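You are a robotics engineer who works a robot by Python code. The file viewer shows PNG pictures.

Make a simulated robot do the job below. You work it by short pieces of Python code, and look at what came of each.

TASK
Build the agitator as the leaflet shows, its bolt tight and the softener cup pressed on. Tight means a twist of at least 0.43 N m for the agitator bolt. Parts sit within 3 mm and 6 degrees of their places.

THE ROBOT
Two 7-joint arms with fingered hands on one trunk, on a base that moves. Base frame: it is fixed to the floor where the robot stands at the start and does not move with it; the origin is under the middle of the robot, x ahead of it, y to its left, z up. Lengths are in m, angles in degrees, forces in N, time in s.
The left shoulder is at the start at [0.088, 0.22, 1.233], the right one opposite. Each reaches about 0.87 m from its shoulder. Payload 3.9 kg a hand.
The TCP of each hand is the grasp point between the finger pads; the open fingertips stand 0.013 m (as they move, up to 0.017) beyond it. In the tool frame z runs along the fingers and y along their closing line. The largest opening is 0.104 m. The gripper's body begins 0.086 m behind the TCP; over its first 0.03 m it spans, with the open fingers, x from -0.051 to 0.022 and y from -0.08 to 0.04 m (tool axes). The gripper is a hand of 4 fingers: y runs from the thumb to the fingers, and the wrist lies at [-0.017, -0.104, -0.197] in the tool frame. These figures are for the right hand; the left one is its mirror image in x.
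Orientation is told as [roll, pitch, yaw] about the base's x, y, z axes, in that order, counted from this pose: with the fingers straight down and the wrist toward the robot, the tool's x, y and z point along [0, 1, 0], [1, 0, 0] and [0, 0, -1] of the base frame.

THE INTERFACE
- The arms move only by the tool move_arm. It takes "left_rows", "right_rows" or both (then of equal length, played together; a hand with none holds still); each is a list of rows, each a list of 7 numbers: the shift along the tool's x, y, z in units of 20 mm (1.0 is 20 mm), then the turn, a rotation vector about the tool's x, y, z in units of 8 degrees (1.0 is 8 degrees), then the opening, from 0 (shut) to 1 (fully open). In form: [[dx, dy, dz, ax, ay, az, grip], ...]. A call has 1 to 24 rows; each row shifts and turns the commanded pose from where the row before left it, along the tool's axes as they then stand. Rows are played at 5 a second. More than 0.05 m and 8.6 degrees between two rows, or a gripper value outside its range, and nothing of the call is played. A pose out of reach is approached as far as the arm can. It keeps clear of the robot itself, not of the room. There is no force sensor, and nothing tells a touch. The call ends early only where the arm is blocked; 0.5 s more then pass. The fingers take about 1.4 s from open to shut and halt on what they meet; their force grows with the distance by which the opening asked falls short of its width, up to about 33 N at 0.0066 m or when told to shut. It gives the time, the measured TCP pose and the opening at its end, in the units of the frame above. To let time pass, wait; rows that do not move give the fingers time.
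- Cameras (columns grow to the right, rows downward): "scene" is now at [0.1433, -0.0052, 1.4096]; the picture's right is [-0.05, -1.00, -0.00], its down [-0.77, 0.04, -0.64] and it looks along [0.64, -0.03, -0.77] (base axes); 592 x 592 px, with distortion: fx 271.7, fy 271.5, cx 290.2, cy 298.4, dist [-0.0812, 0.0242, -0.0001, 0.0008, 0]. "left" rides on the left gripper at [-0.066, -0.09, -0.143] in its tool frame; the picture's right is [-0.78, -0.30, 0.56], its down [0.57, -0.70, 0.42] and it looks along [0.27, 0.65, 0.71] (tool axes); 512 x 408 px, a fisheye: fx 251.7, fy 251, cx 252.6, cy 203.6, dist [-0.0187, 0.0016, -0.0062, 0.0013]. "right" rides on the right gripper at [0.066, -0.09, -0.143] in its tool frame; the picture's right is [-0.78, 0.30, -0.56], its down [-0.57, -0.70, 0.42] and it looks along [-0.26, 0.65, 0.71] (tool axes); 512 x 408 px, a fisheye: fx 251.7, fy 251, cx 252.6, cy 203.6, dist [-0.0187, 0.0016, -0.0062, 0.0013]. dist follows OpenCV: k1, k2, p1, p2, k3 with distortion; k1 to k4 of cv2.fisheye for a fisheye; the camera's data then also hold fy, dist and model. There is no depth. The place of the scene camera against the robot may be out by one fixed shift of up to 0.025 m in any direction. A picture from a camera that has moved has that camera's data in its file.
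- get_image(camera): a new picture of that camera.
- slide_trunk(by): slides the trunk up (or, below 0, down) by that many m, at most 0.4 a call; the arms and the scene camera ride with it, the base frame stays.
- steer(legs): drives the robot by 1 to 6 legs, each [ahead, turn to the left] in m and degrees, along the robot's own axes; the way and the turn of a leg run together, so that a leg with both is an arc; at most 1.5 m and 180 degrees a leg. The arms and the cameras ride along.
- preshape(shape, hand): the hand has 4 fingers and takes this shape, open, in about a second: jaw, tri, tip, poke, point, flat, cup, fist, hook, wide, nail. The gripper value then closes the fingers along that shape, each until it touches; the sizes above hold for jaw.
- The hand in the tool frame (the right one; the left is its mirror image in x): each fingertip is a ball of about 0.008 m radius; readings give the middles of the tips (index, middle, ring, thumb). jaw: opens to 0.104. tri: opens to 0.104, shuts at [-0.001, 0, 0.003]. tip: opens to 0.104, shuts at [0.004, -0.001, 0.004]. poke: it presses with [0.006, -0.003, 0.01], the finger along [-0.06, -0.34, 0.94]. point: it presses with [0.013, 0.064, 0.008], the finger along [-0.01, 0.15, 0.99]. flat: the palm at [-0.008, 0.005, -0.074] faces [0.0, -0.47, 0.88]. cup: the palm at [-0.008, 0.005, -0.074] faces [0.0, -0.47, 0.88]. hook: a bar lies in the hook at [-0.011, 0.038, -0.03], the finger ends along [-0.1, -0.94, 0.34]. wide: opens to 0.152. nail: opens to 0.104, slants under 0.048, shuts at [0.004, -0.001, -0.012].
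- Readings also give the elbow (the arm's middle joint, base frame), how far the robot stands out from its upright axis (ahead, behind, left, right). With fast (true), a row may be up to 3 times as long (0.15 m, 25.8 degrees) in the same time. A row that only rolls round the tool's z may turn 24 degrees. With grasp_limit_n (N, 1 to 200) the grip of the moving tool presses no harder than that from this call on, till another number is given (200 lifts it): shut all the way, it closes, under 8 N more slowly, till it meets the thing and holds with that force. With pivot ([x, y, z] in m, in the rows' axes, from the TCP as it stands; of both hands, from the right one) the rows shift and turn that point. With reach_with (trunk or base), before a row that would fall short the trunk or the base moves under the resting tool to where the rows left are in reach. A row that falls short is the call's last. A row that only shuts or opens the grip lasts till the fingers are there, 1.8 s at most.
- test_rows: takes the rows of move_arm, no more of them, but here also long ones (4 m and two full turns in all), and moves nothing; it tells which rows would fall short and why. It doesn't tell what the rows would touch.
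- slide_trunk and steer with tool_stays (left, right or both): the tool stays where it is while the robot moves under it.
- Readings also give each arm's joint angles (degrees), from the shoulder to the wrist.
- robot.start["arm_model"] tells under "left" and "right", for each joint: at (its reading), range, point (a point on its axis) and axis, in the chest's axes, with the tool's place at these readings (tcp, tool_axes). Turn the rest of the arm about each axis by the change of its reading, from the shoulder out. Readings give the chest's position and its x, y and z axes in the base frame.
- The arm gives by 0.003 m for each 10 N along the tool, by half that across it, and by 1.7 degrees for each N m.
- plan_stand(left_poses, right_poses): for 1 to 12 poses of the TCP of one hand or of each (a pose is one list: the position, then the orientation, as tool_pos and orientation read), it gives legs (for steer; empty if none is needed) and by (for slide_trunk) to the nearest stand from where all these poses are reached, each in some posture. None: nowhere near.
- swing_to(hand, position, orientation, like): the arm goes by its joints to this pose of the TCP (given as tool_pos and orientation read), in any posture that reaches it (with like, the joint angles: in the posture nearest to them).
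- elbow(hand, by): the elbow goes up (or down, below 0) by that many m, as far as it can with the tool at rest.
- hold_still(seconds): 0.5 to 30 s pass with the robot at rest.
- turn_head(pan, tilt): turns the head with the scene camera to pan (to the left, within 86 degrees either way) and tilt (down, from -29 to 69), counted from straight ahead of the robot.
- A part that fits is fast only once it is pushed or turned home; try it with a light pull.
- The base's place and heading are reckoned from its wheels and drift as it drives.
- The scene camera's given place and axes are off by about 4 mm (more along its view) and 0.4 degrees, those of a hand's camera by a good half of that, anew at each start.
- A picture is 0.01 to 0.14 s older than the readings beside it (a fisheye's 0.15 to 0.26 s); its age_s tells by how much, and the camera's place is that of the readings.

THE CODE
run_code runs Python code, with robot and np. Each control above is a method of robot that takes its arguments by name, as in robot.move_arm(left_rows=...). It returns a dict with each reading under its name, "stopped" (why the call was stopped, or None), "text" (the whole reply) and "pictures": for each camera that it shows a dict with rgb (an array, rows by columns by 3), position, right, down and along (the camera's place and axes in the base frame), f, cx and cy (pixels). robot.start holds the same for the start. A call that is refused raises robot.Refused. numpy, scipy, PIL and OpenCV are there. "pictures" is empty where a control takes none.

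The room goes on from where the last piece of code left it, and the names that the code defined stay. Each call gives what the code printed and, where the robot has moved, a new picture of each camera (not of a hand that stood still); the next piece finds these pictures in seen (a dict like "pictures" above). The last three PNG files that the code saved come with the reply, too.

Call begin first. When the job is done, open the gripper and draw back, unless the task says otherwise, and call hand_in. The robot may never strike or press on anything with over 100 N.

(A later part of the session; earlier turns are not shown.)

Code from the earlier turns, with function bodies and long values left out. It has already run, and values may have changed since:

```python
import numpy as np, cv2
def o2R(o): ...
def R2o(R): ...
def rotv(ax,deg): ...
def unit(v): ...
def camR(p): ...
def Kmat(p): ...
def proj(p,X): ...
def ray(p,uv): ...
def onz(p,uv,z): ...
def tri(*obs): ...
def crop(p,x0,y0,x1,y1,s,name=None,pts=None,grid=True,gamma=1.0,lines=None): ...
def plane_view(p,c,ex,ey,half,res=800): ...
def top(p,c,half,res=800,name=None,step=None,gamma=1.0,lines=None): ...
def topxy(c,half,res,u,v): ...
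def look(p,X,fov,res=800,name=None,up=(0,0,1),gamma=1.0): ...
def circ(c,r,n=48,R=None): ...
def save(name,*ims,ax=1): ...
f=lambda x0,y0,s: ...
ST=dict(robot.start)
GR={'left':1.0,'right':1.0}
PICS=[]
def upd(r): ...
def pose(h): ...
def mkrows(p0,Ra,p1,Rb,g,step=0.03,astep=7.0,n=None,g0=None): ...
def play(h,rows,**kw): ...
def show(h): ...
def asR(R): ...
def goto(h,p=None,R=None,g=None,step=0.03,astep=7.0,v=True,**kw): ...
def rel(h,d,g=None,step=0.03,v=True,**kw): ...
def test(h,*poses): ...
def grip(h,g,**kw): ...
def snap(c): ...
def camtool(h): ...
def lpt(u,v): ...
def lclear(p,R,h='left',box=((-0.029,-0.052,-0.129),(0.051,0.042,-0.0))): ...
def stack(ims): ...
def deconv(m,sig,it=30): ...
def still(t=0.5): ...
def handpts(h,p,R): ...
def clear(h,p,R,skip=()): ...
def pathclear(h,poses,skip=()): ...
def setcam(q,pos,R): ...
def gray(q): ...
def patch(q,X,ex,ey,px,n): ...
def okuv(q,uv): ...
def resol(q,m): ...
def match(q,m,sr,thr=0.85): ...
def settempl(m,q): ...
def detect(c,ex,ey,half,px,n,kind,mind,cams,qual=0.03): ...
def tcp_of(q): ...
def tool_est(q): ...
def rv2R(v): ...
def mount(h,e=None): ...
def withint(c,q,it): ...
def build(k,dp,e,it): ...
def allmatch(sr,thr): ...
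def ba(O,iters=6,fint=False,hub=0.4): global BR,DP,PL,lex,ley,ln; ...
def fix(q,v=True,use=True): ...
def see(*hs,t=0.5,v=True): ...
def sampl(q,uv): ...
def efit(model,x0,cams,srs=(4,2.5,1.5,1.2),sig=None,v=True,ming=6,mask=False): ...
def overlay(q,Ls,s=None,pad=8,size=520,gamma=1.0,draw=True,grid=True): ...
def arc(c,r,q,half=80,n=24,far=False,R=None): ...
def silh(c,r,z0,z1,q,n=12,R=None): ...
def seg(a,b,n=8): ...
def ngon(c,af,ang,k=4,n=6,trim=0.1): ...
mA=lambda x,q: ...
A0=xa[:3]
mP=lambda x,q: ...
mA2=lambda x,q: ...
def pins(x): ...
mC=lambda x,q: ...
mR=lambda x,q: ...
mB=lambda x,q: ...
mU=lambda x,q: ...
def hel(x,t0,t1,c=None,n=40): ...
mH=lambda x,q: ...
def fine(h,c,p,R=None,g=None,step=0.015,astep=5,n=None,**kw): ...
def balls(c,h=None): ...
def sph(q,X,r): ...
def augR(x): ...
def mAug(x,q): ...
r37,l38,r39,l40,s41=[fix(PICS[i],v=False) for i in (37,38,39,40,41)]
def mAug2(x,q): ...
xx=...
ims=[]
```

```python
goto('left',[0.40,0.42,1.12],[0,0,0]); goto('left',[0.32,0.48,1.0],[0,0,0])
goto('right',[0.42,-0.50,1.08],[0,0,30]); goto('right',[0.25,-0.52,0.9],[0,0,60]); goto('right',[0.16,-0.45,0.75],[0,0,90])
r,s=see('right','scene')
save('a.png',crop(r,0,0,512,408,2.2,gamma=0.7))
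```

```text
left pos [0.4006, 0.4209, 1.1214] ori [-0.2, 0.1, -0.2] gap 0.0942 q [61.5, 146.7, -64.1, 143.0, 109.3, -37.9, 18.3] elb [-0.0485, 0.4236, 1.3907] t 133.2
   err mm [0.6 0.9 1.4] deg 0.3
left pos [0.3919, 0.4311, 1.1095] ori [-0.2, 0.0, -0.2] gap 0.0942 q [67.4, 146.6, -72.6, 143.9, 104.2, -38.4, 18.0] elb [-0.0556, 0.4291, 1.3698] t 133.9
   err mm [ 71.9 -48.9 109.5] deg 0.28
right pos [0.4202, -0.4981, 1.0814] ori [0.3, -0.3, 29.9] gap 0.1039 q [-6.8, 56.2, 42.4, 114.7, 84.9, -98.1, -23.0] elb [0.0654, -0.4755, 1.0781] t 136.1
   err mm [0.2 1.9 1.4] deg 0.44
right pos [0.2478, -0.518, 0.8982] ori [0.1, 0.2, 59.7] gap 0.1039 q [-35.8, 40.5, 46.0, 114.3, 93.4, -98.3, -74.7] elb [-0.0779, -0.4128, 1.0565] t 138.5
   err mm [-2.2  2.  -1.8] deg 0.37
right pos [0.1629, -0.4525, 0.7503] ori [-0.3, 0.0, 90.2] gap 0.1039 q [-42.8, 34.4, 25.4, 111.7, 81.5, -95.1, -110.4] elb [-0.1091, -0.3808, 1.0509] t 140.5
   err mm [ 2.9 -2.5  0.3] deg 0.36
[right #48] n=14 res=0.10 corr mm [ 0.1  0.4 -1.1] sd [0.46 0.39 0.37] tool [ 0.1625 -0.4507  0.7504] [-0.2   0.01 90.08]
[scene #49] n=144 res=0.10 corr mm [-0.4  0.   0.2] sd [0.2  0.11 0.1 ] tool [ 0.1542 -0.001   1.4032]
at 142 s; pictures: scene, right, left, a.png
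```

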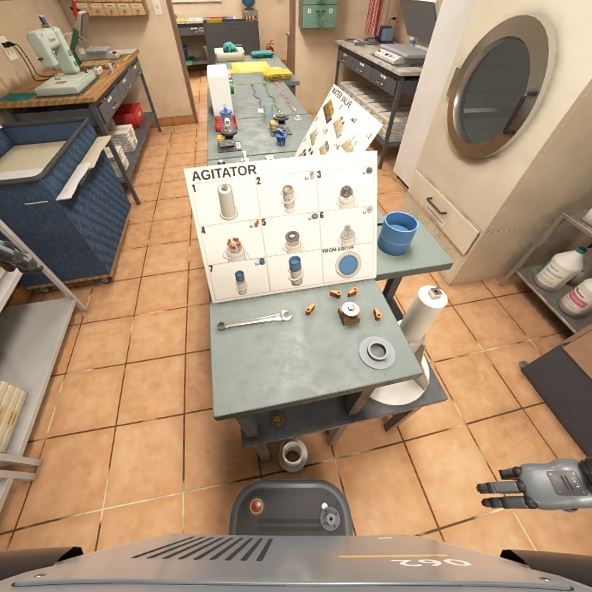

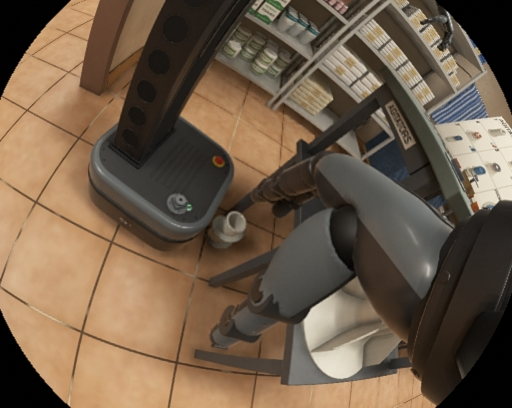

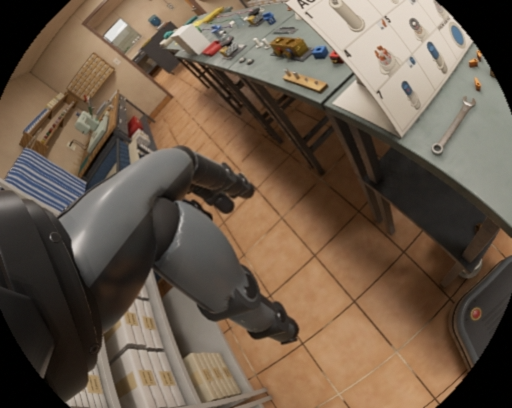

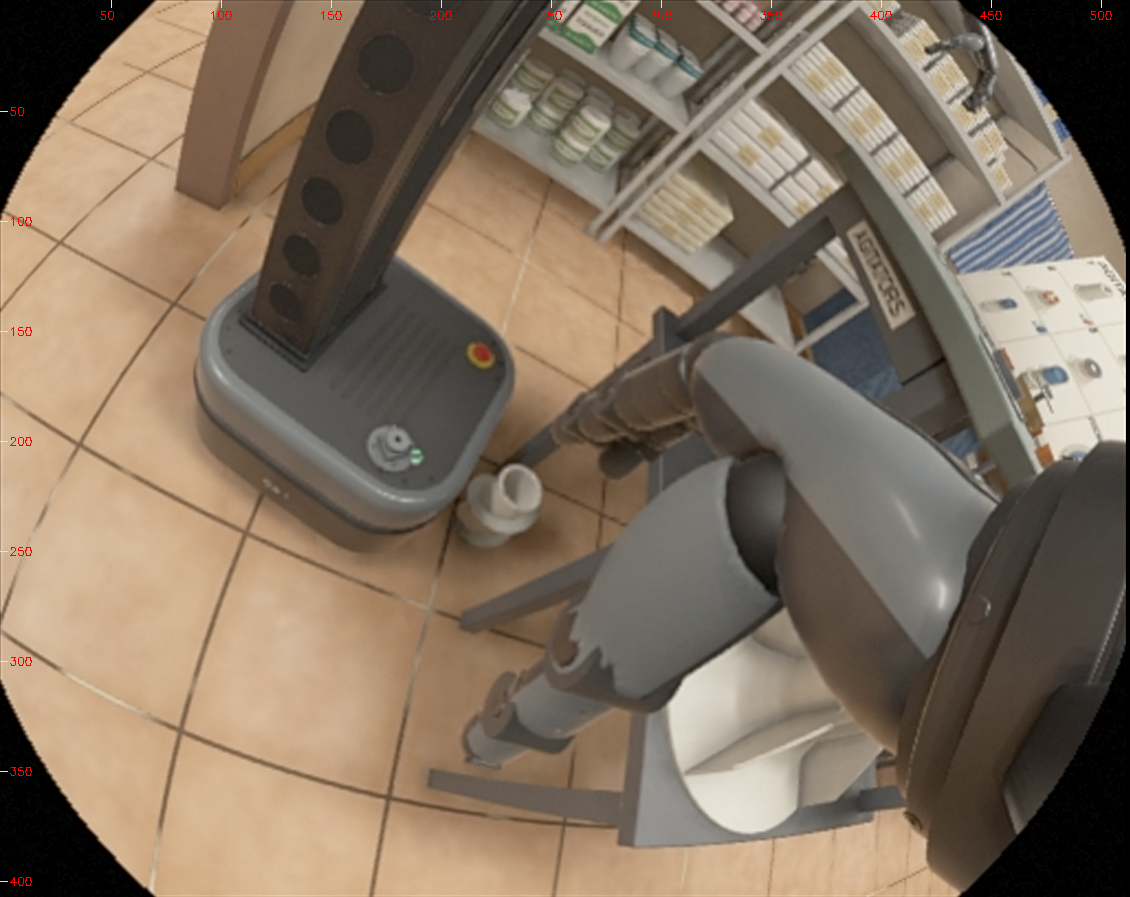

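```python
print(onz(r,(100,94),0),onz(r,(80,85),0),onz(r,(211,285),0),onz(r,(195,353),0),onz(r,(138,166),0.226),onz(r,(172,131),0.226))
upd(robot.elbow(hand='left',by=-0.3)); show('left')
upd(robot.slide_trunk(by=-0.3)); show('right'); show('left')
for Y in (60,90):
    test('right',([0.14,-0.30,0.40],[0,0,Y]),([0.1135,-0.137,0.33],[0,0,Y]),([0.1135,-0.137,0.28],[0,0,Y]),([0.1135,-0.137,0.255],[0,0,Y]))
```

```text
[-0.5453  0.2664 -0.    ] [-0.6764  0.2347  0.    ] [ 0.3991 -0.1988  0.    ] [ 0.4461 -0.4745  0.    ] [-0.0619 -0.088   0.226 ] [-0.0618  0.1273  0.226 ]
left pos [0.3924, 0.4292, 1.1077] ori [-0.1, 0.1, -0.2] gap 0.0942 q [67.4, 146.6, -72.5, 143.9, 104.4, -38.6, 17.9] elb [-0.0569, 0.4288, 1.3713] t 144.2
right pos [0.1625, -0.451, 0.452] ori [-0.2, 0.0, 90.0] gap 0.1039 q [-42.9, 34.4, 25.5, 111.8, 81.5, -95.1, -110.1] elb [-0.1108, -0.3784, 0.7506] t 148.7
left pos [0.3935, 0.4281, 0.8088] ori [-0.1, 0.0, -0.2] gap 0.0942 q [67.2, 146.6, -72.2, 143.9, 104.4, -38.5, 18.0] elb [-0.0576, 0.4313, 1.0786] t 148.7
right hand would fall short: row 4 (row 4: the arm would meet the robot's body; short by 0.012 m and 0.0 degrees; no clear posture reaches the last pose from here; it does with the base -0.2 m ahead and 0.0 to the left; with reach_with the robot looks for a place from which the rows are in reach)
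right fingertips at the last pose, as now bent (base frame): [[0.13, -0.081, 0.251], [0.151, -0.091, 0.25], [0.134, -0.159, 0.308], [0.082, -0.19, 0.253]]
right hand would fall short: row 4 (row 4: the arm would meet the robot's body; short by 0.012 m and 0.0 degrees; no clear posture reaches the last pose from here; it does with the base -0.2 m ahead and 0.0 to the left; with reach_with the robot looks for a place from which the rows are in reach)
right fingertips at the last pose, as now bent (base frame): [[0.099, -0.079, 0.251], [0.122, -0.078, 0.25], [0.142, -0.145, 0.308], [0.112, -0.198, 0.253]]
at 149 s; pictures: scene, right, left
```

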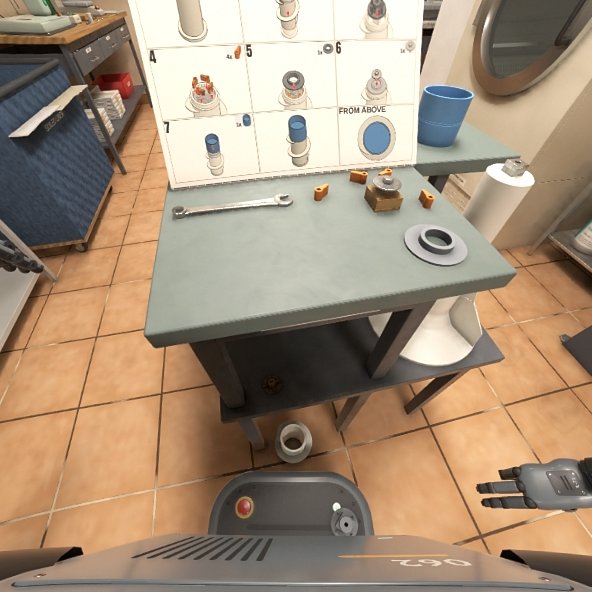

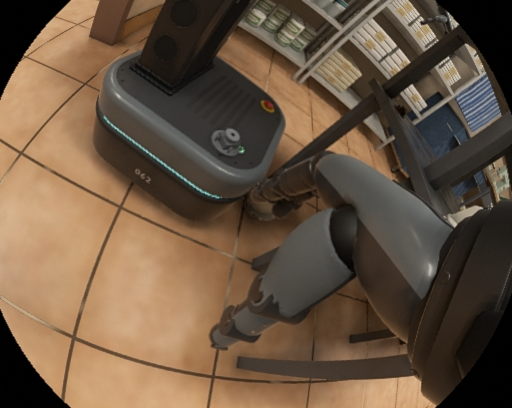

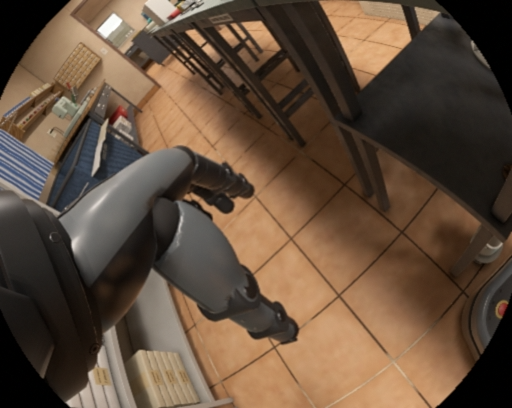

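```python
o=[0,0,90]
r0=see('right')
goto('right',[0.14,-0.30,0.40],o); r1=see('right')
goto('right',[0.14,-0.16,0.33],o); r2=see('right')
goto('right',[0.16,-0.10,0.32],o); r3=see('right')
save('a.png',*[look(q,[0.1135,-0.137,0.245],25,520,up=(1,0,0.3),gamma=0.7) for q in (r1,r2,r3)])
```

```text
[right #50] n=3 res=0.15 corr mm [ 0.2 -0.1 -0.1] sd [0.56 0.59 0.57] tool [ 0.1621 -0.4506  0.4513] [-0.24 -0.   90.  ]
right pos [0.138, -0.301, 0.3998] ori [0.4, 0.2, 90.1] gap 0.1039 q [-51.0, 23.2, 5.2, 125.2, 62.8, -81.9, -102.9] elb [-0.1494, -0.3115, 0.7427] t 153.6
   err mm [-2.  -1.  -0.2] deg 0.46
[right #51] n=7 res=0.18 corr mm [ 0.3 -0.2 -0.1] sd [0.56 0.59 0.56] tool [ 0.1381 -0.3005  0.3998] [ 0.3   0.08 90.03]
right pos [0.1414, -0.1583, 0.3297] ori [-0.1, 0.1, 90.2] gap 0.1039 q [-47.5, 12.7, -17.4, 117.1, 41.0, -68.6, -97.1] elb [-0.1378, -0.2549, 0.7154] t 156.3
   err mm [ 1.4  1.7 -0.3] deg 0.25
[right #52] n=6 res=0.15 corr mm [ 0.2 -0.1 -0.3] sd [0.55 0.59 0.55] tool [ 0.1422 -0.1576  0.3301] [-0.19  0.1  90.14]
right pos [0.1605, -0.1014, 0.3211] ori [0.0, -0.2, 89.7] gap 0.1039 q [-42.5, 13.9, -27.3, 113.7, 35.7, -62.5, -87.2] elb [-0.1175, -0.2608, 0.7003] t 158.5
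   err mm [ 0.5 -1.4  1.1] deg 0.36
[right #53] n=7 res=0.11 corr mm [ 0.2 -0.1 -0.2] sd [0.54 0.58 0.54] tool [ 0.1602 -0.1004  0.321 ] [ 0.01 -0.27 89.66]
at 159 s; pictures: scene, right, a.png
```

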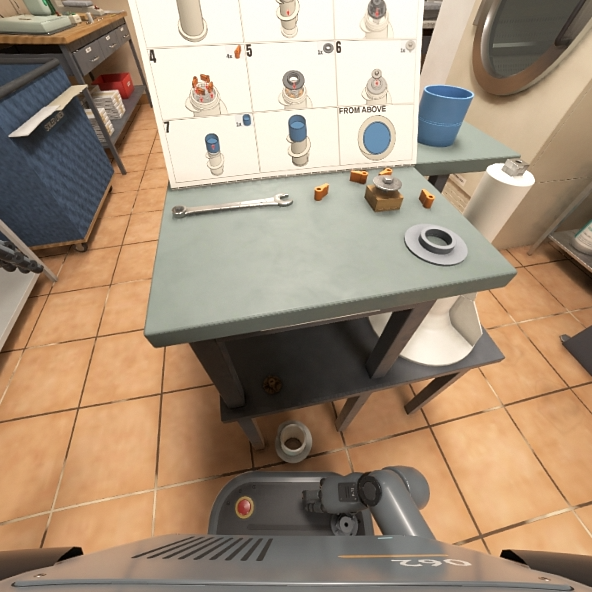

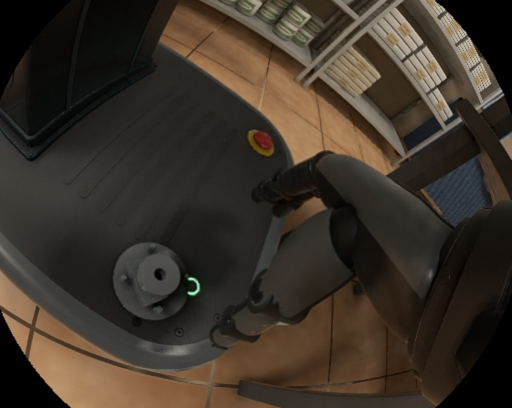

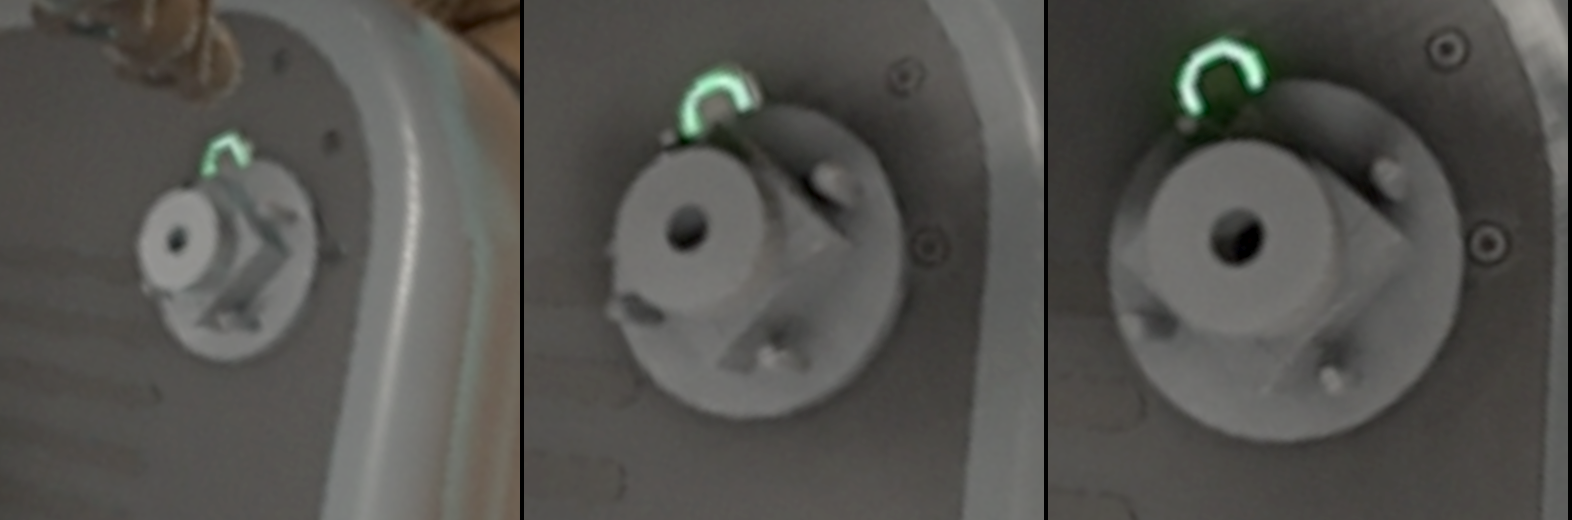

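```python
import re
def unlook(q,X,fov,res,u,v,up=(1,0,0.3)):
    d=np.array(X)-q['position']; L=np.linalg.norm(d); d=d/L; ex=unit(np.cross(d,up)); ey=np.cross(ex,d); k=2*L*np.tan(np.radians(fov/2))/res
    return proj(q,np.array(X)+ex*(u-(res-1)/2)*k-ey*(v-(res-1)/2)*k)
X0=[0.1135,-0.137,0.245]
h,e=tri((r1,unlook(r1,X0,25,520,177,241)),(r2,unlook(r2,X0,25,520,688-524,227)),(r3,unlook(r3,X0,25,520,1237-1048,237))); print(h,e)
def mC2(x,q):
    c=np.array(x[:3]); return [circ(c,0.0046,16),circ(c,0.0157,32),circ(c-[0,0,0.0268],0.0333)]+ngon(c-[0,0,0.0108],0.036,x[3])
xk=efit(mC2,[*h,np.radians(45)],[r1,r2,r3],srs=(2,1.5,1.2),ming=3); print(np.degrees(xk[3]))
save('a.png',*[overlay(q,mC2(xk,q),size=520,gamma=0.6) for q in (r1,r2,r3)])
def lowest(h,xy,R,z0=0.32,z1=0.22):
    p0,Ra=pose(h); R=asR(R); g=GR[h]
    rows=mkrows(p0,Ra,np.array([xy[0],xy[1],z0]),R,g,n=1)+mkrows(np.array([xy[0],xy[1],z0]),R,np.array([xy[0],xy[1],z1]),R,g,n=1)
    t=robot.test_rows(**{h+'_rows':rows})['text']; m=re.search(r'short by ([0-9.]+) m',t)
    return (round(z1+float(m.group(1)),3) if m else z1),t[:90]
for oo in ([0,0,90],[20,0,90],[-20,0,90],[0,20,90],[0,-20,90],[0,0,45],[0,0,135]):
    print(oo,lowest('right',xk[:2],oo))
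```

```text
[ 0.1122 -0.134   0.2825] [[0.4, 0.3], [-0.1, -0.1], [-0.7, -0.5]]
fit [ 0.1122 -0.1346  0.2835  0.8971] sd*1000 [ 0.07  0.11  0.21 20.72] n 297 / 348 med 0.36
51.401062354592625
[0, 0, 90] (0.266, "right hand would fall short: row 2 (row 2: the arm would meet the robot's body; short by 0")
[20, 0, 90] (0.272, "right hand would fall short: row 2 (row 2: the arm would meet the robot's body; short by 0")
[-20, 0, 90] (0.269, "right hand would fall short: row 2 (row 2: the arm would meet the robot's body; short by 0")
[0, 20, 90] (0.288, "right hand would fall short: row 2 (row 2: the arm would meet the robot's body; short by 0")
[0, -20, 90] (0.285, "right hand would fall short: row 2 (row 2: the arm would meet the robot's body; short by 0")
[0, 0, 45] (0.266, "right hand would fall short: row 2 (row 2: the arm would meet the robot's body; short by 0")
[0, 0, 135] (0.266, "right hand would fall short: row 2 (row 2: the arm would meet the robot's body; short by 0")
at 162 s; pictures: scene, a.png
```

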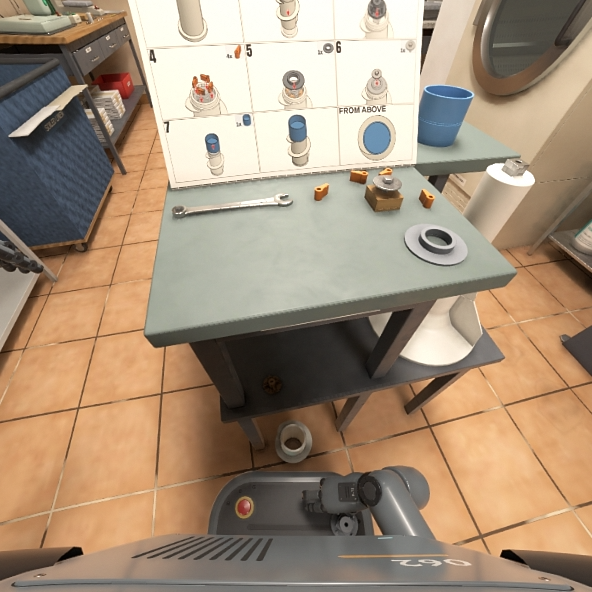

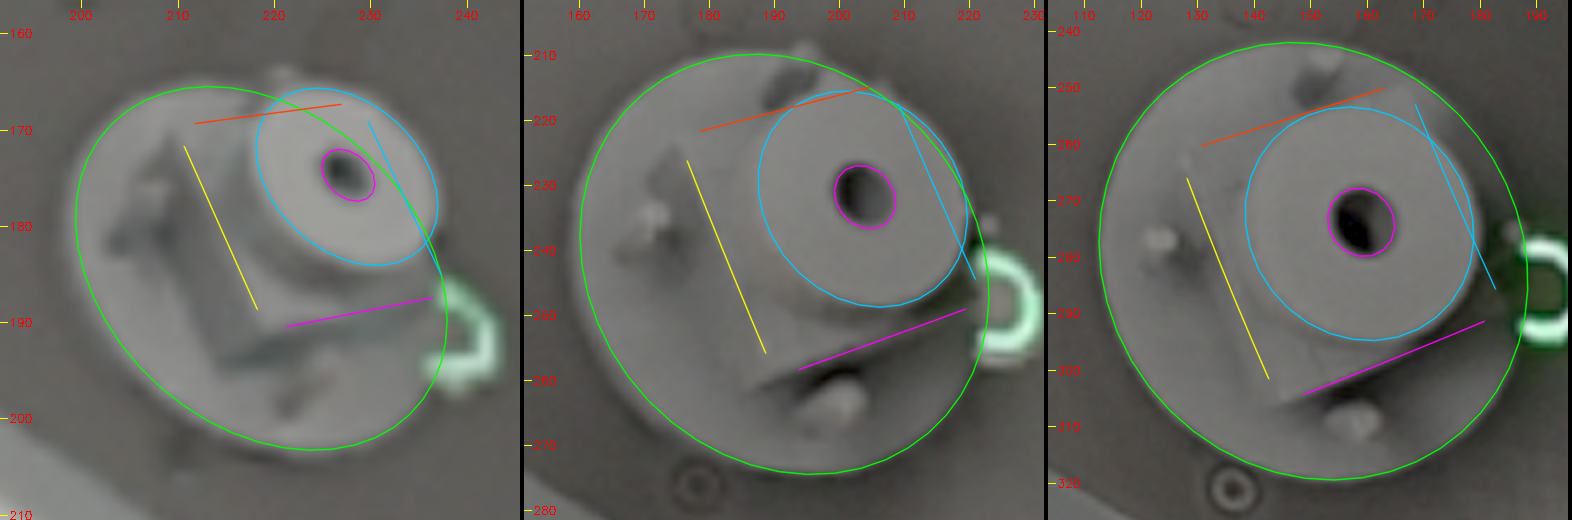

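```python
o=[0,0,50]
test('right',([xk[0],xk[1],0.31],o),([xk[0],xk[1],0.284],o))
goto('right',[xk[0],xk[1],0.31],o,g=0.5)
r=see('right',t=1.0); print(ST['right_finger_gap'],ST['right_fingertips'])
fine('right',r,[xk[0],xk[1],0.295],o); r=see('right')
save('a.png',overlay(r,mC2(xk,r)+[sph(r,b,0.008) for b in balls(r)],size=800,gamma=0.6))
```

```text
every row is in reach
right fingertips at the last pose, as now bent (base frame): [[0.14, -0.081, 0.281], [0.158, -0.095, 0.28], [0.13, -0.158, 0.338], [0.073, -0.18, 0.283]]
right pos [0.1108, -0.1343, 0.3108] ori [0.0, 0.0, 50.1] gap 0.0514 q [-60.2, 12.9, -23.9, 114.8, 37.3, -32.2, -71.4] elb [-0.1837, -0.2363, 0.7626] t 166.4
   err mm [-1.4  0.3  0.8] deg 0.1
[right #54] n=13 res=0.22 corr mm [-0.  -0.3 -0.3] sd [0.52 0.54 0.52] tool [ 0.1108 -0.1344  0.3109] [-0.02 -0.   50.31]
0.0513 [[0.01, 0.033, 0.0038], [-0.0114, 0.0332, 0.0045], [-0.0302, -0.007, -0.0533], [0.0003, -0.035, 0.0033]]
[right #55] n=12 res=0.15 corr mm [ 0.2 -0.5 -0.3] sd [0.54 0.55 0.52] tool [ 0.113  -0.1336  0.2943] [ 0.06  0.01 49.79]
at 170 s; pictures: scene, right, a.png
```

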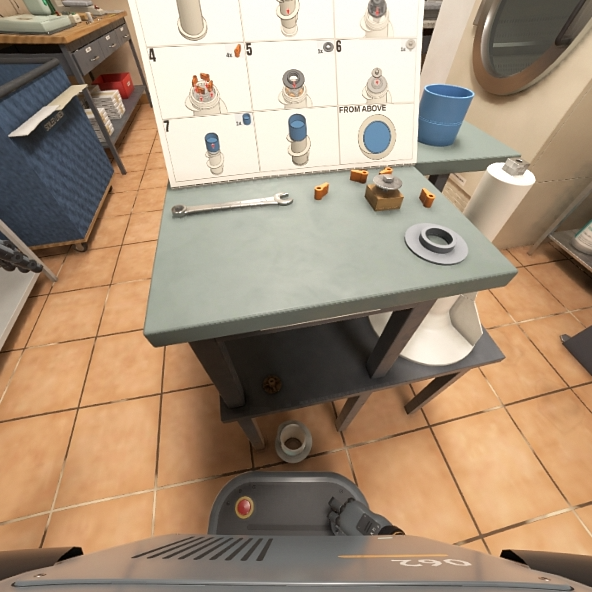

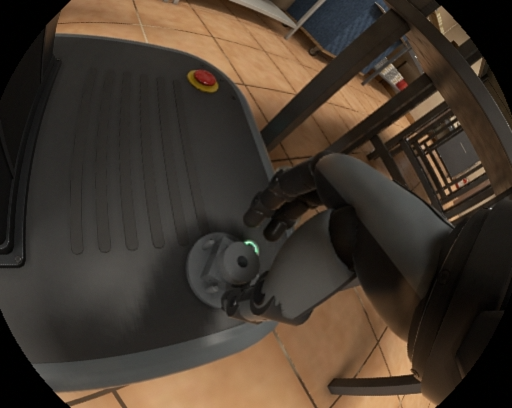

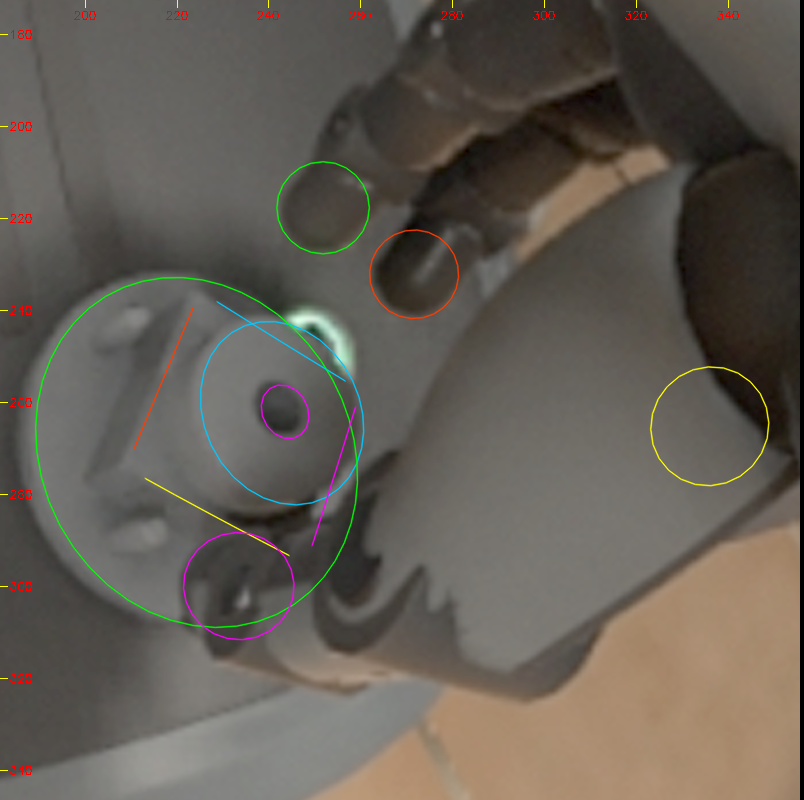

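```python
def mC3(x,q):
    c=np.array(x[:3]); return [circ(c,0.0046,16),circ(c,0.0157,32),arc(c-[0,0,x[4]],x[5],q,100),circ(c-[0,0,x[4]],x[5])]+ngon(c-[0,0,x[6]],x[7],x[3])
xk=efit(mC3,[*xk[:3],np.radians(47),0.028,0.0333,0.012,0.036],[r1,r2,r3,r],srs=(2.5,2,1.5,1.2),ming=3); print(np.degrees(xk[3]))
save('a.png',*[overlay(q,mC3(xk,q),size=520,gamma=0.6) for q in (r1,r3,r)])
```

```text
fit [ 0.1122 -0.1337  0.2824  0.9103  0.0277  0.0339  0.0091  0.0376] sd*1000 [ 0.06  0.07  0.16 14.29  0.2   0.05  0.31  0.24] n 467 / 556 med 0.31
52.1576322793465
at 170 s; pictures: a.png
```

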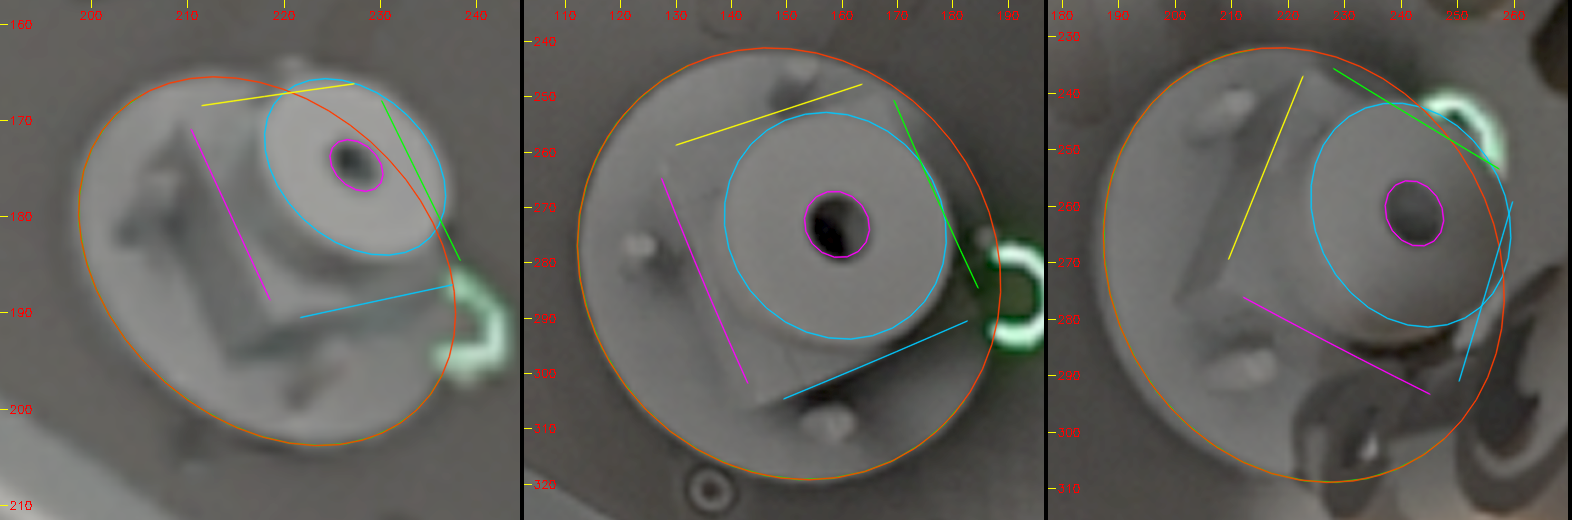

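```python
fine('right',r,[xk[0],xk[1],0.2834],o,step=0.005); r=see('right')
grip('right',0.0,grasp_limit_n=6); still(1.5); print(ST['right_finger_gap'],ST['right_fingertips'])
ra=see('right')
rel('right',[0,0,0.006],step=0.003); still(3); rb=see('right'); print(ST['right_finger_gap'],ST['right_fingertips'])
save('a.png',crop(ra,170,200,320,340,5,gamma=0.6),crop(rb,170,200,320,340,5,gamma=0.6))
```

```text
[right #56] n=11 res=0.15 corr mm [-0.2 -0.3 -0.7] sd [0.53 0.55 0.52] tool [ 0.1118 -0.1346  0.2841] [-0.01  0.01 49.83]
right gap 0.0265 tips [[0.0089, 0.0192, 0.0042], [-0.011, 0.0197, 0.0032], [-0.0302, -0.0076, -0.0565], [-0.0001, -0.0225, 0.0037]]
0.0233 [[0.0079, 0.0191, 0.0044], [-0.0113, 0.0181, 0.0041], [-0.0291, -0.0053, -0.0642], [-0.0001, -0.0225, 0.0037]]
[right #57] n=11 res=0.25 corr mm [-0.1 -0.4 -0.7] sd [0.54 0.55 0.52] tool [ 0.1119 -0.1348  0.2842] [-0.02  0.   49.83]
right pos [0.1102, -0.1349, 0.2899] ori [0.1, -0.1, 49.8] gap 0.0233 q [-57.1, 13.1, -24.2, 110.0, 39.1, -29.6, -72.0] elb [-0.1743, -0.2439, 0.7496] t 178.7
[right #58] n=11 res=0.11 corr mm [-0.1 -0.3 -0.5] sd [0.53 0.55 0.52] tool [ 0.1111 -0.135   0.2883] [ 0.04 -0.01 49.82]
0.0233 [[0.0079, 0.0191, 0.0044], [-0.0113, 0.0181, 0.0041], [-0.0291, -0.0053, -0.0642], [-0.0001, -0.0225, 0.0037]]
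at 183 s; pictures: scene, right, a.png
```

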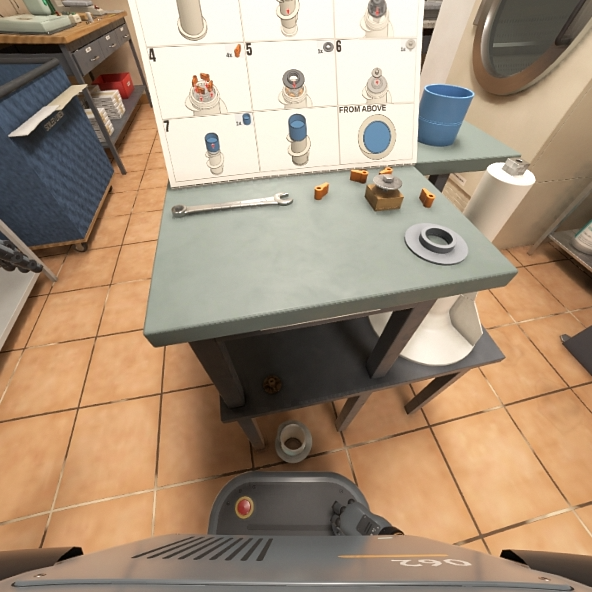

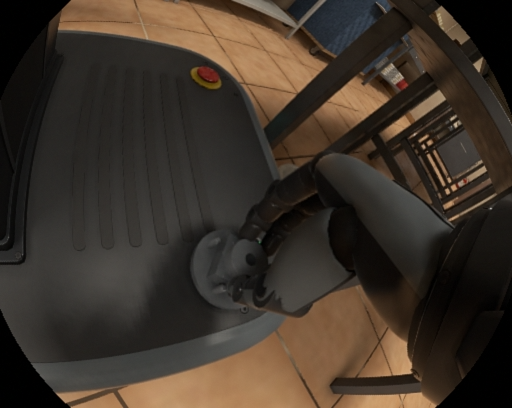

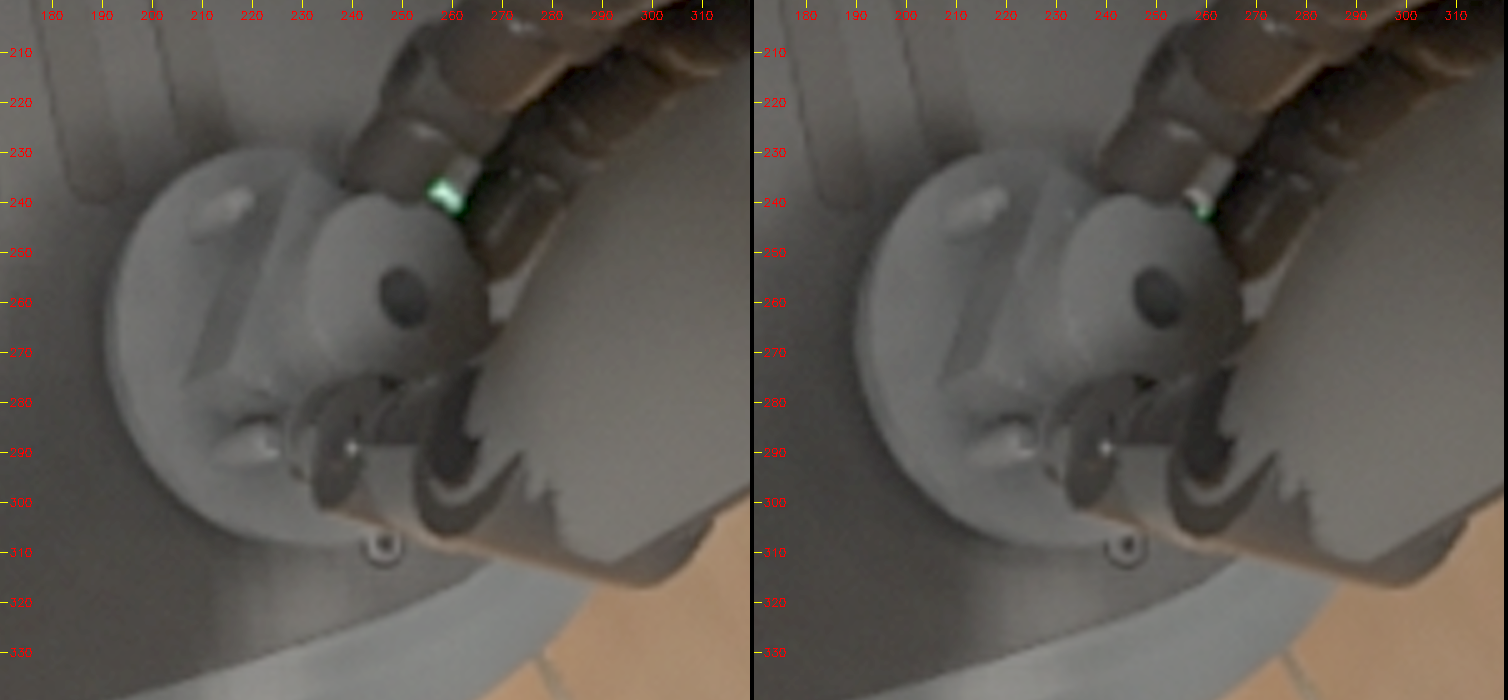

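```python
rel('right',[0,0,0.008],step=0.004,v=False); rel('right',[-0.02,0.04,0],step=0.01,v=False)
def hstate(h='right'): print('t',ST['time_s'],'gap',ST[h+'_finger_gap'],'tips mm',(np.array(ST[h+'_fingertips'])*1000).round(1).tolist())
for d_ in([0,0,0.02],[0,0,-0.02],[0,0,0.02],[0,0,-0.02]):
    rel('right',d_,step=0.015,v=False); hstate()
still(6); hstate(); rc=see('right')
save('a.png',crop(rb,170,200,320,340,5,gamma=0.6),crop(rc,170,200,320,340,5,gamma=0.6))
```

```text
t 187.9 gap 0.0231 tips mm [[7.9, 19.1, 4.4], [-11.3, 18.1, 4.1], [-29.7, -3.6, -64.4], [-1.1, -22.6, 2.9]]
t 188.8 gap 0.0231 tips mm [[7.9, 19.1, 4.4], [-11.3, 18.1, 4.1], [-29.7, -3.6, -64.4], [-1.1, -22.6, 2.9]]
t 189.7 gap 0.0236 tips mm [[7.9, 19.1, 4.4], [-11.3, 18.1, 4.1], [-29.7, -3.6, -64.4], [0.0, -22.9, 3.2]]
t 190.7 gap 0.0237 tips mm [[7.9, 19.1, 4.4], [-11.3, 18.1, 4.1], [-29.7, -3.6, -64.4], [0.0, -22.9, 3.2]]
t 196.8 gap 0.0226 tips mm [[7.9, 19.1, 4.4], [-11.3, 18.1, 4.1], [-29.7, -3.6, -64.4], [0.0, -22.9, 3.2]]
[right #59] n=14 res=0.14 corr mm [-0.3 -0.3 -0.2] sd [0.53 0.53 0.51] tool [ 0.0921 -0.0941  0.298 ] [ 0.03  0.01 49.85]
at 198 s; pictures: scene, right, a.png
```

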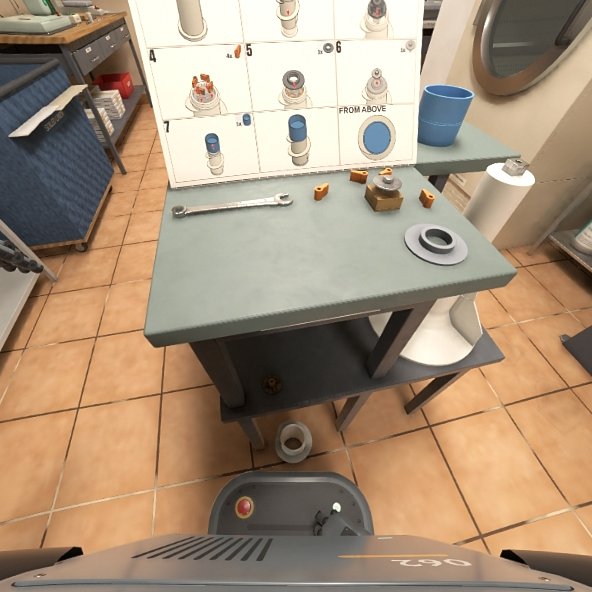

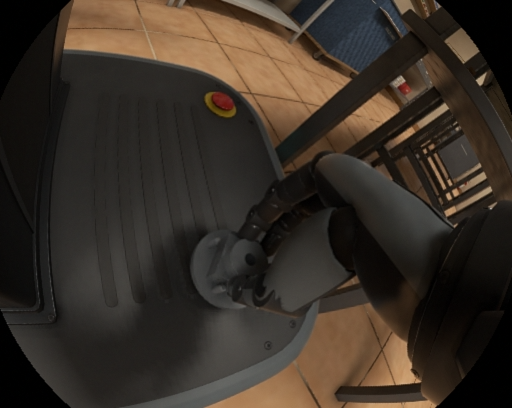

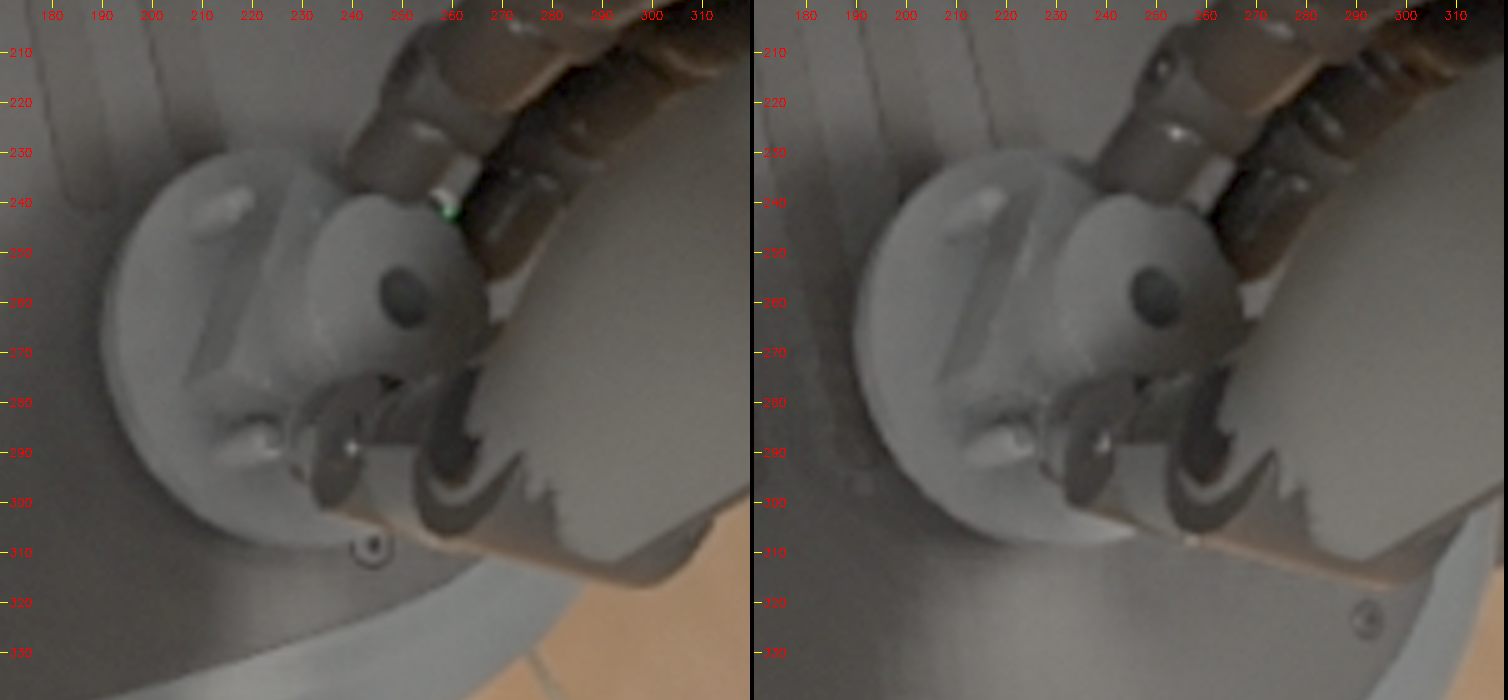

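```python
def carry(h,wps,step=0.02,astep=5,tol=0.004):
    g0=ST[h+'_finger_gap']
    for p,oo in wps:
        goto(h,p,oo,step=step,astep=astep,v=False); e=np.linalg.norm(pose(h)[0]-np.array(p))
        print('at',ST[h+'_tool_pos'],ST[h+'_orientation'],'gap',ST[h+'_finger_gap'],'q',ST[h+'_joint angles'],'elb',ST[h+'_elbow'])
        if abs(ST[h+'_finger_gap']-g0)>tol: raise RuntimeError('gap changed')
        if e>0.008: raise RuntimeError('fell short')
carry('right',[([0.11,-0.12,0.35],[0,0,50]),([0.16,-0.44,0.45],[0,0,70])])
upd(robot.slide_trunk(by=0.3)); hstate()
wps=[([0.27,-0.52,0.92],[0,0,55]),([0.42,-0.46,1.02],[0,0,30]),([0.45,-0.25,1.0],[0,0,25]),([0.41,-0.075,0.97],[0,0,25])]
test('right',*wps)
```

```text
at [0.1099, -0.1201, 0.3506] [0.1, 0.0, 50.4] gap 0.0226 q [-64.2, 17.0, -29.2, 122.4, 27.3, -31.1, -60.7] elb [-0.1972, -0.2487, 0.7843]
at [0.1576, -0.4378, 0.4515] [-0.6, 0.1, 69.9] gap 0.0226 q [-61.6, 59.6, 17.6, 115.3, 106.3, -56.1, -99.6] elb [-0.1156, -0.4478, 0.8736]
t 209.2 gap 0.0234 tips mm [[7.9, 19.1, 4.4], [-10.8, 18.3, 3.7], [-29.7, -3.6, -64.4], [0.0, -22.9, 3.2]]
every row is in reach
right fingertips at the last pose, as now bent (base frame): [[0.426, -0.06, 0.968], [0.434, -0.077, 0.968], [0.421, -0.104, 1.036], [0.391, -0.085, 0.969]]
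at 210 s; pictures: scene, right, left
```

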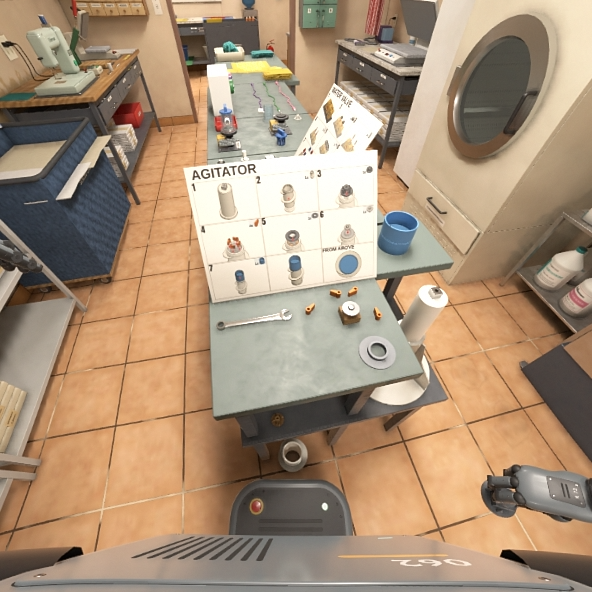

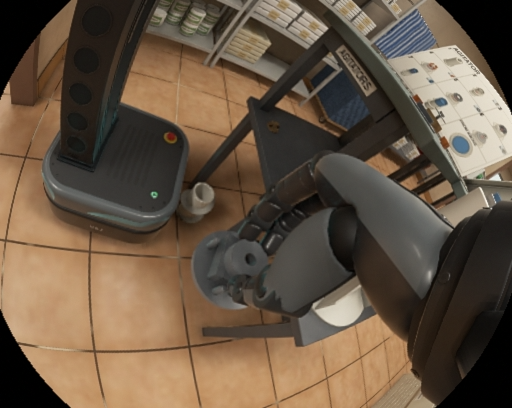

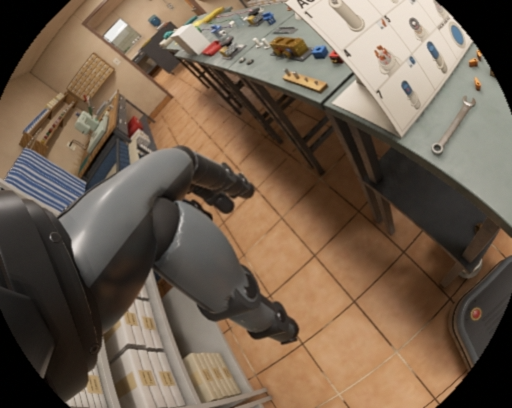

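```python
carry('right',wps)
o=[0,0,25]
r=see('right'); fine('right',r,[0.41,-0.075,0.925],o,step=0.01); r=see('right')
def mC4(x,q):
    R=rv2R([x[4],x[5],0]); c=np.array(x[:3]); T=lambda L:L@R.T+c
    return [T(circ([0,0,0],0.0046,16)),T(circ([0,0,0],0.0157,32)),T(circ([0,0,-0.0275],0.0337))]+[T(L) for L in ngon([0,0,-0.0108],0.0365,x[3])]
x=efit(mC4,[*(r['tp']+[0,0,-0.002]),np.radians(25),0,0],[r],srs=(2.5,2,1.5,1.2),ming=3,sig=[.002,.002,.002,.1,.03,.03]); print(r['tR'].T@(x[:3]-r['tp']),np.degrees(x[3:]))
save('a.png',overlay(r,mC4(x,r),size=700,gamma=0.7))
```

```text
at [0.2726, -0.5211, 0.9192] [0.3, -0.1, 54.9] gap 0.0234 q [-47.4, 55.8, 44.7, 113.5, 106.4, -81.5, -70.1] elb [-0.0863, -0.4555, 1.1326]
at [0.4192, -0.458, 1.0219] [-0.1, 0.0, 30.1] gap 0.0234 q [-36.9, 73.1, 41.1, 121.6, 96.5, -65.2, -21.3] elb [-0.0112, -0.5016, 1.1712]
at [0.4524, -0.2512, 1.0004] [-0.2, 0.2, 25.1] gap 0.0234 q [-21.0, 103.3, 7.2, 142.3, 64.6, -39.1, 38.3] elb [0.0842, -0.5049, 1.2869]
at [0.4057, -0.0729, 0.9699] [0.2, -0.2, 24.8] gap 0.0233 q [0.1, 12.1, -35.2, 142.9, 1.6, -99.6, 15.2] elb [0.0955, -0.2661, 0.9362]
[right #60] n=93 res=0.09 corr mm [ 0.6 -0.1 -0.4] sd [0.1  0.09 0.1 ] tool [ 0.407  -0.0736  0.97  ] [ 0.36 -0.17 24.76]
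[right #61] n=84 res=0.09 corr mm [0.9 0.3 1.3] sd [0.11 0.11 0.14] tool [ 0.4107 -0.0753  0.925 ] [-0.03  0.13 25.3 ]
fit [ 0.4097 -0.0762  0.9233  0.4848 -0.0265 -0.0005] sd*1000 [ 0.44  0.23  0.58 34.61  8.35  9.91] n 65 / 116 med 0.22
[-0.0004 -0.0013  0.0017] [27.7786 -1.5209 -0.0297]
at 228 s; pictures: scene, right, a.png
```

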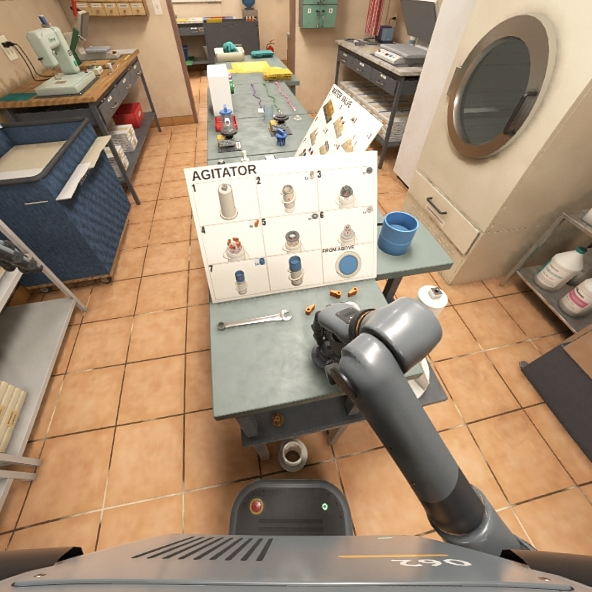

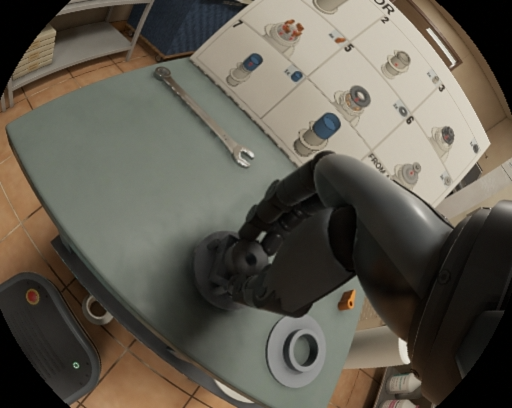

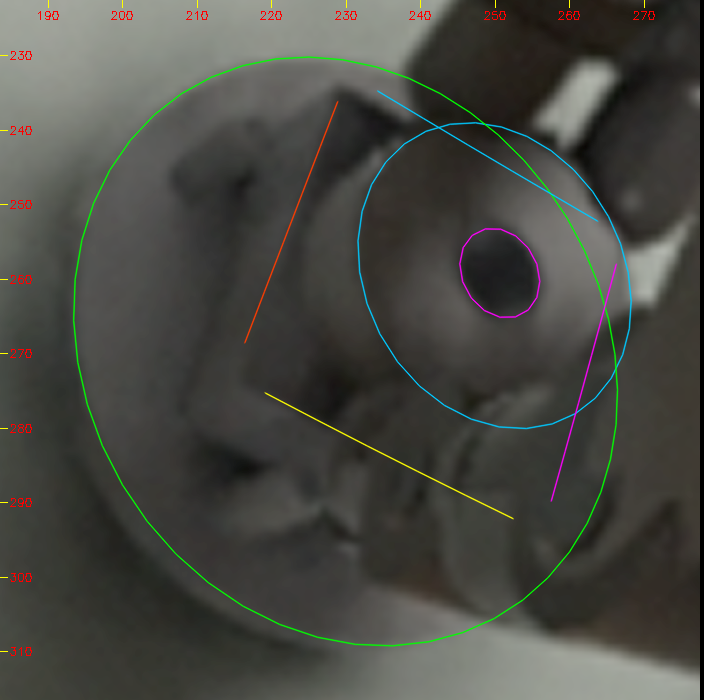

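```python
fine('right',r,[0.41,-0.075,0.9163],o,step=0.003); still()
grip('right',0.5); still(0.5)
rel('right',[0,0,0.05],step=0.015); r=see('right')
xk=efit(lambda x,q:mC4([*x,0,0],q),[0.4095,-0.076,0.9145,np.radians(27)],[r],srs=(2.5,2,1.5,1.2),ming=3,sig=[.003,.003,.001,.1])
save('a.png',overlay(r,mC4([*xk,0,0],r),size=600,gamma=0.7))
```

```text
right gap 0.0524 tips [[0.0102, 0.0328, 0.0046], [-0.0108, 0.0339, 0.0039], [-0.0299, -0.0075, -0.0541], [-0.0003, -0.035, 0.0026]]
right pos [0.4087, -0.0763, 0.9668] ori [-0.1, 0.1, 24.7] gap 0.0521 q [-0.1, 12.6, -34.6, 142.4, 2.0, -98.8, 14.8] elb [0.0942, -0.2692, 0.9372] t 235.0
[right #62] n=90 res=0.10 corr mm [ 0.9 -0.5 -0.5] sd [0.11 0.09 0.11] tool [ 0.4096 -0.0768  0.9656] [-0.04  0.09 24.78]
fit [ 0.4087 -0.0758  0.9145  0.5731] sd*1000 [ 0.3   0.13  0.57 30.66] n 90 / 116 med 0.26
at 236 s; pictures: scene, right, a.png
```

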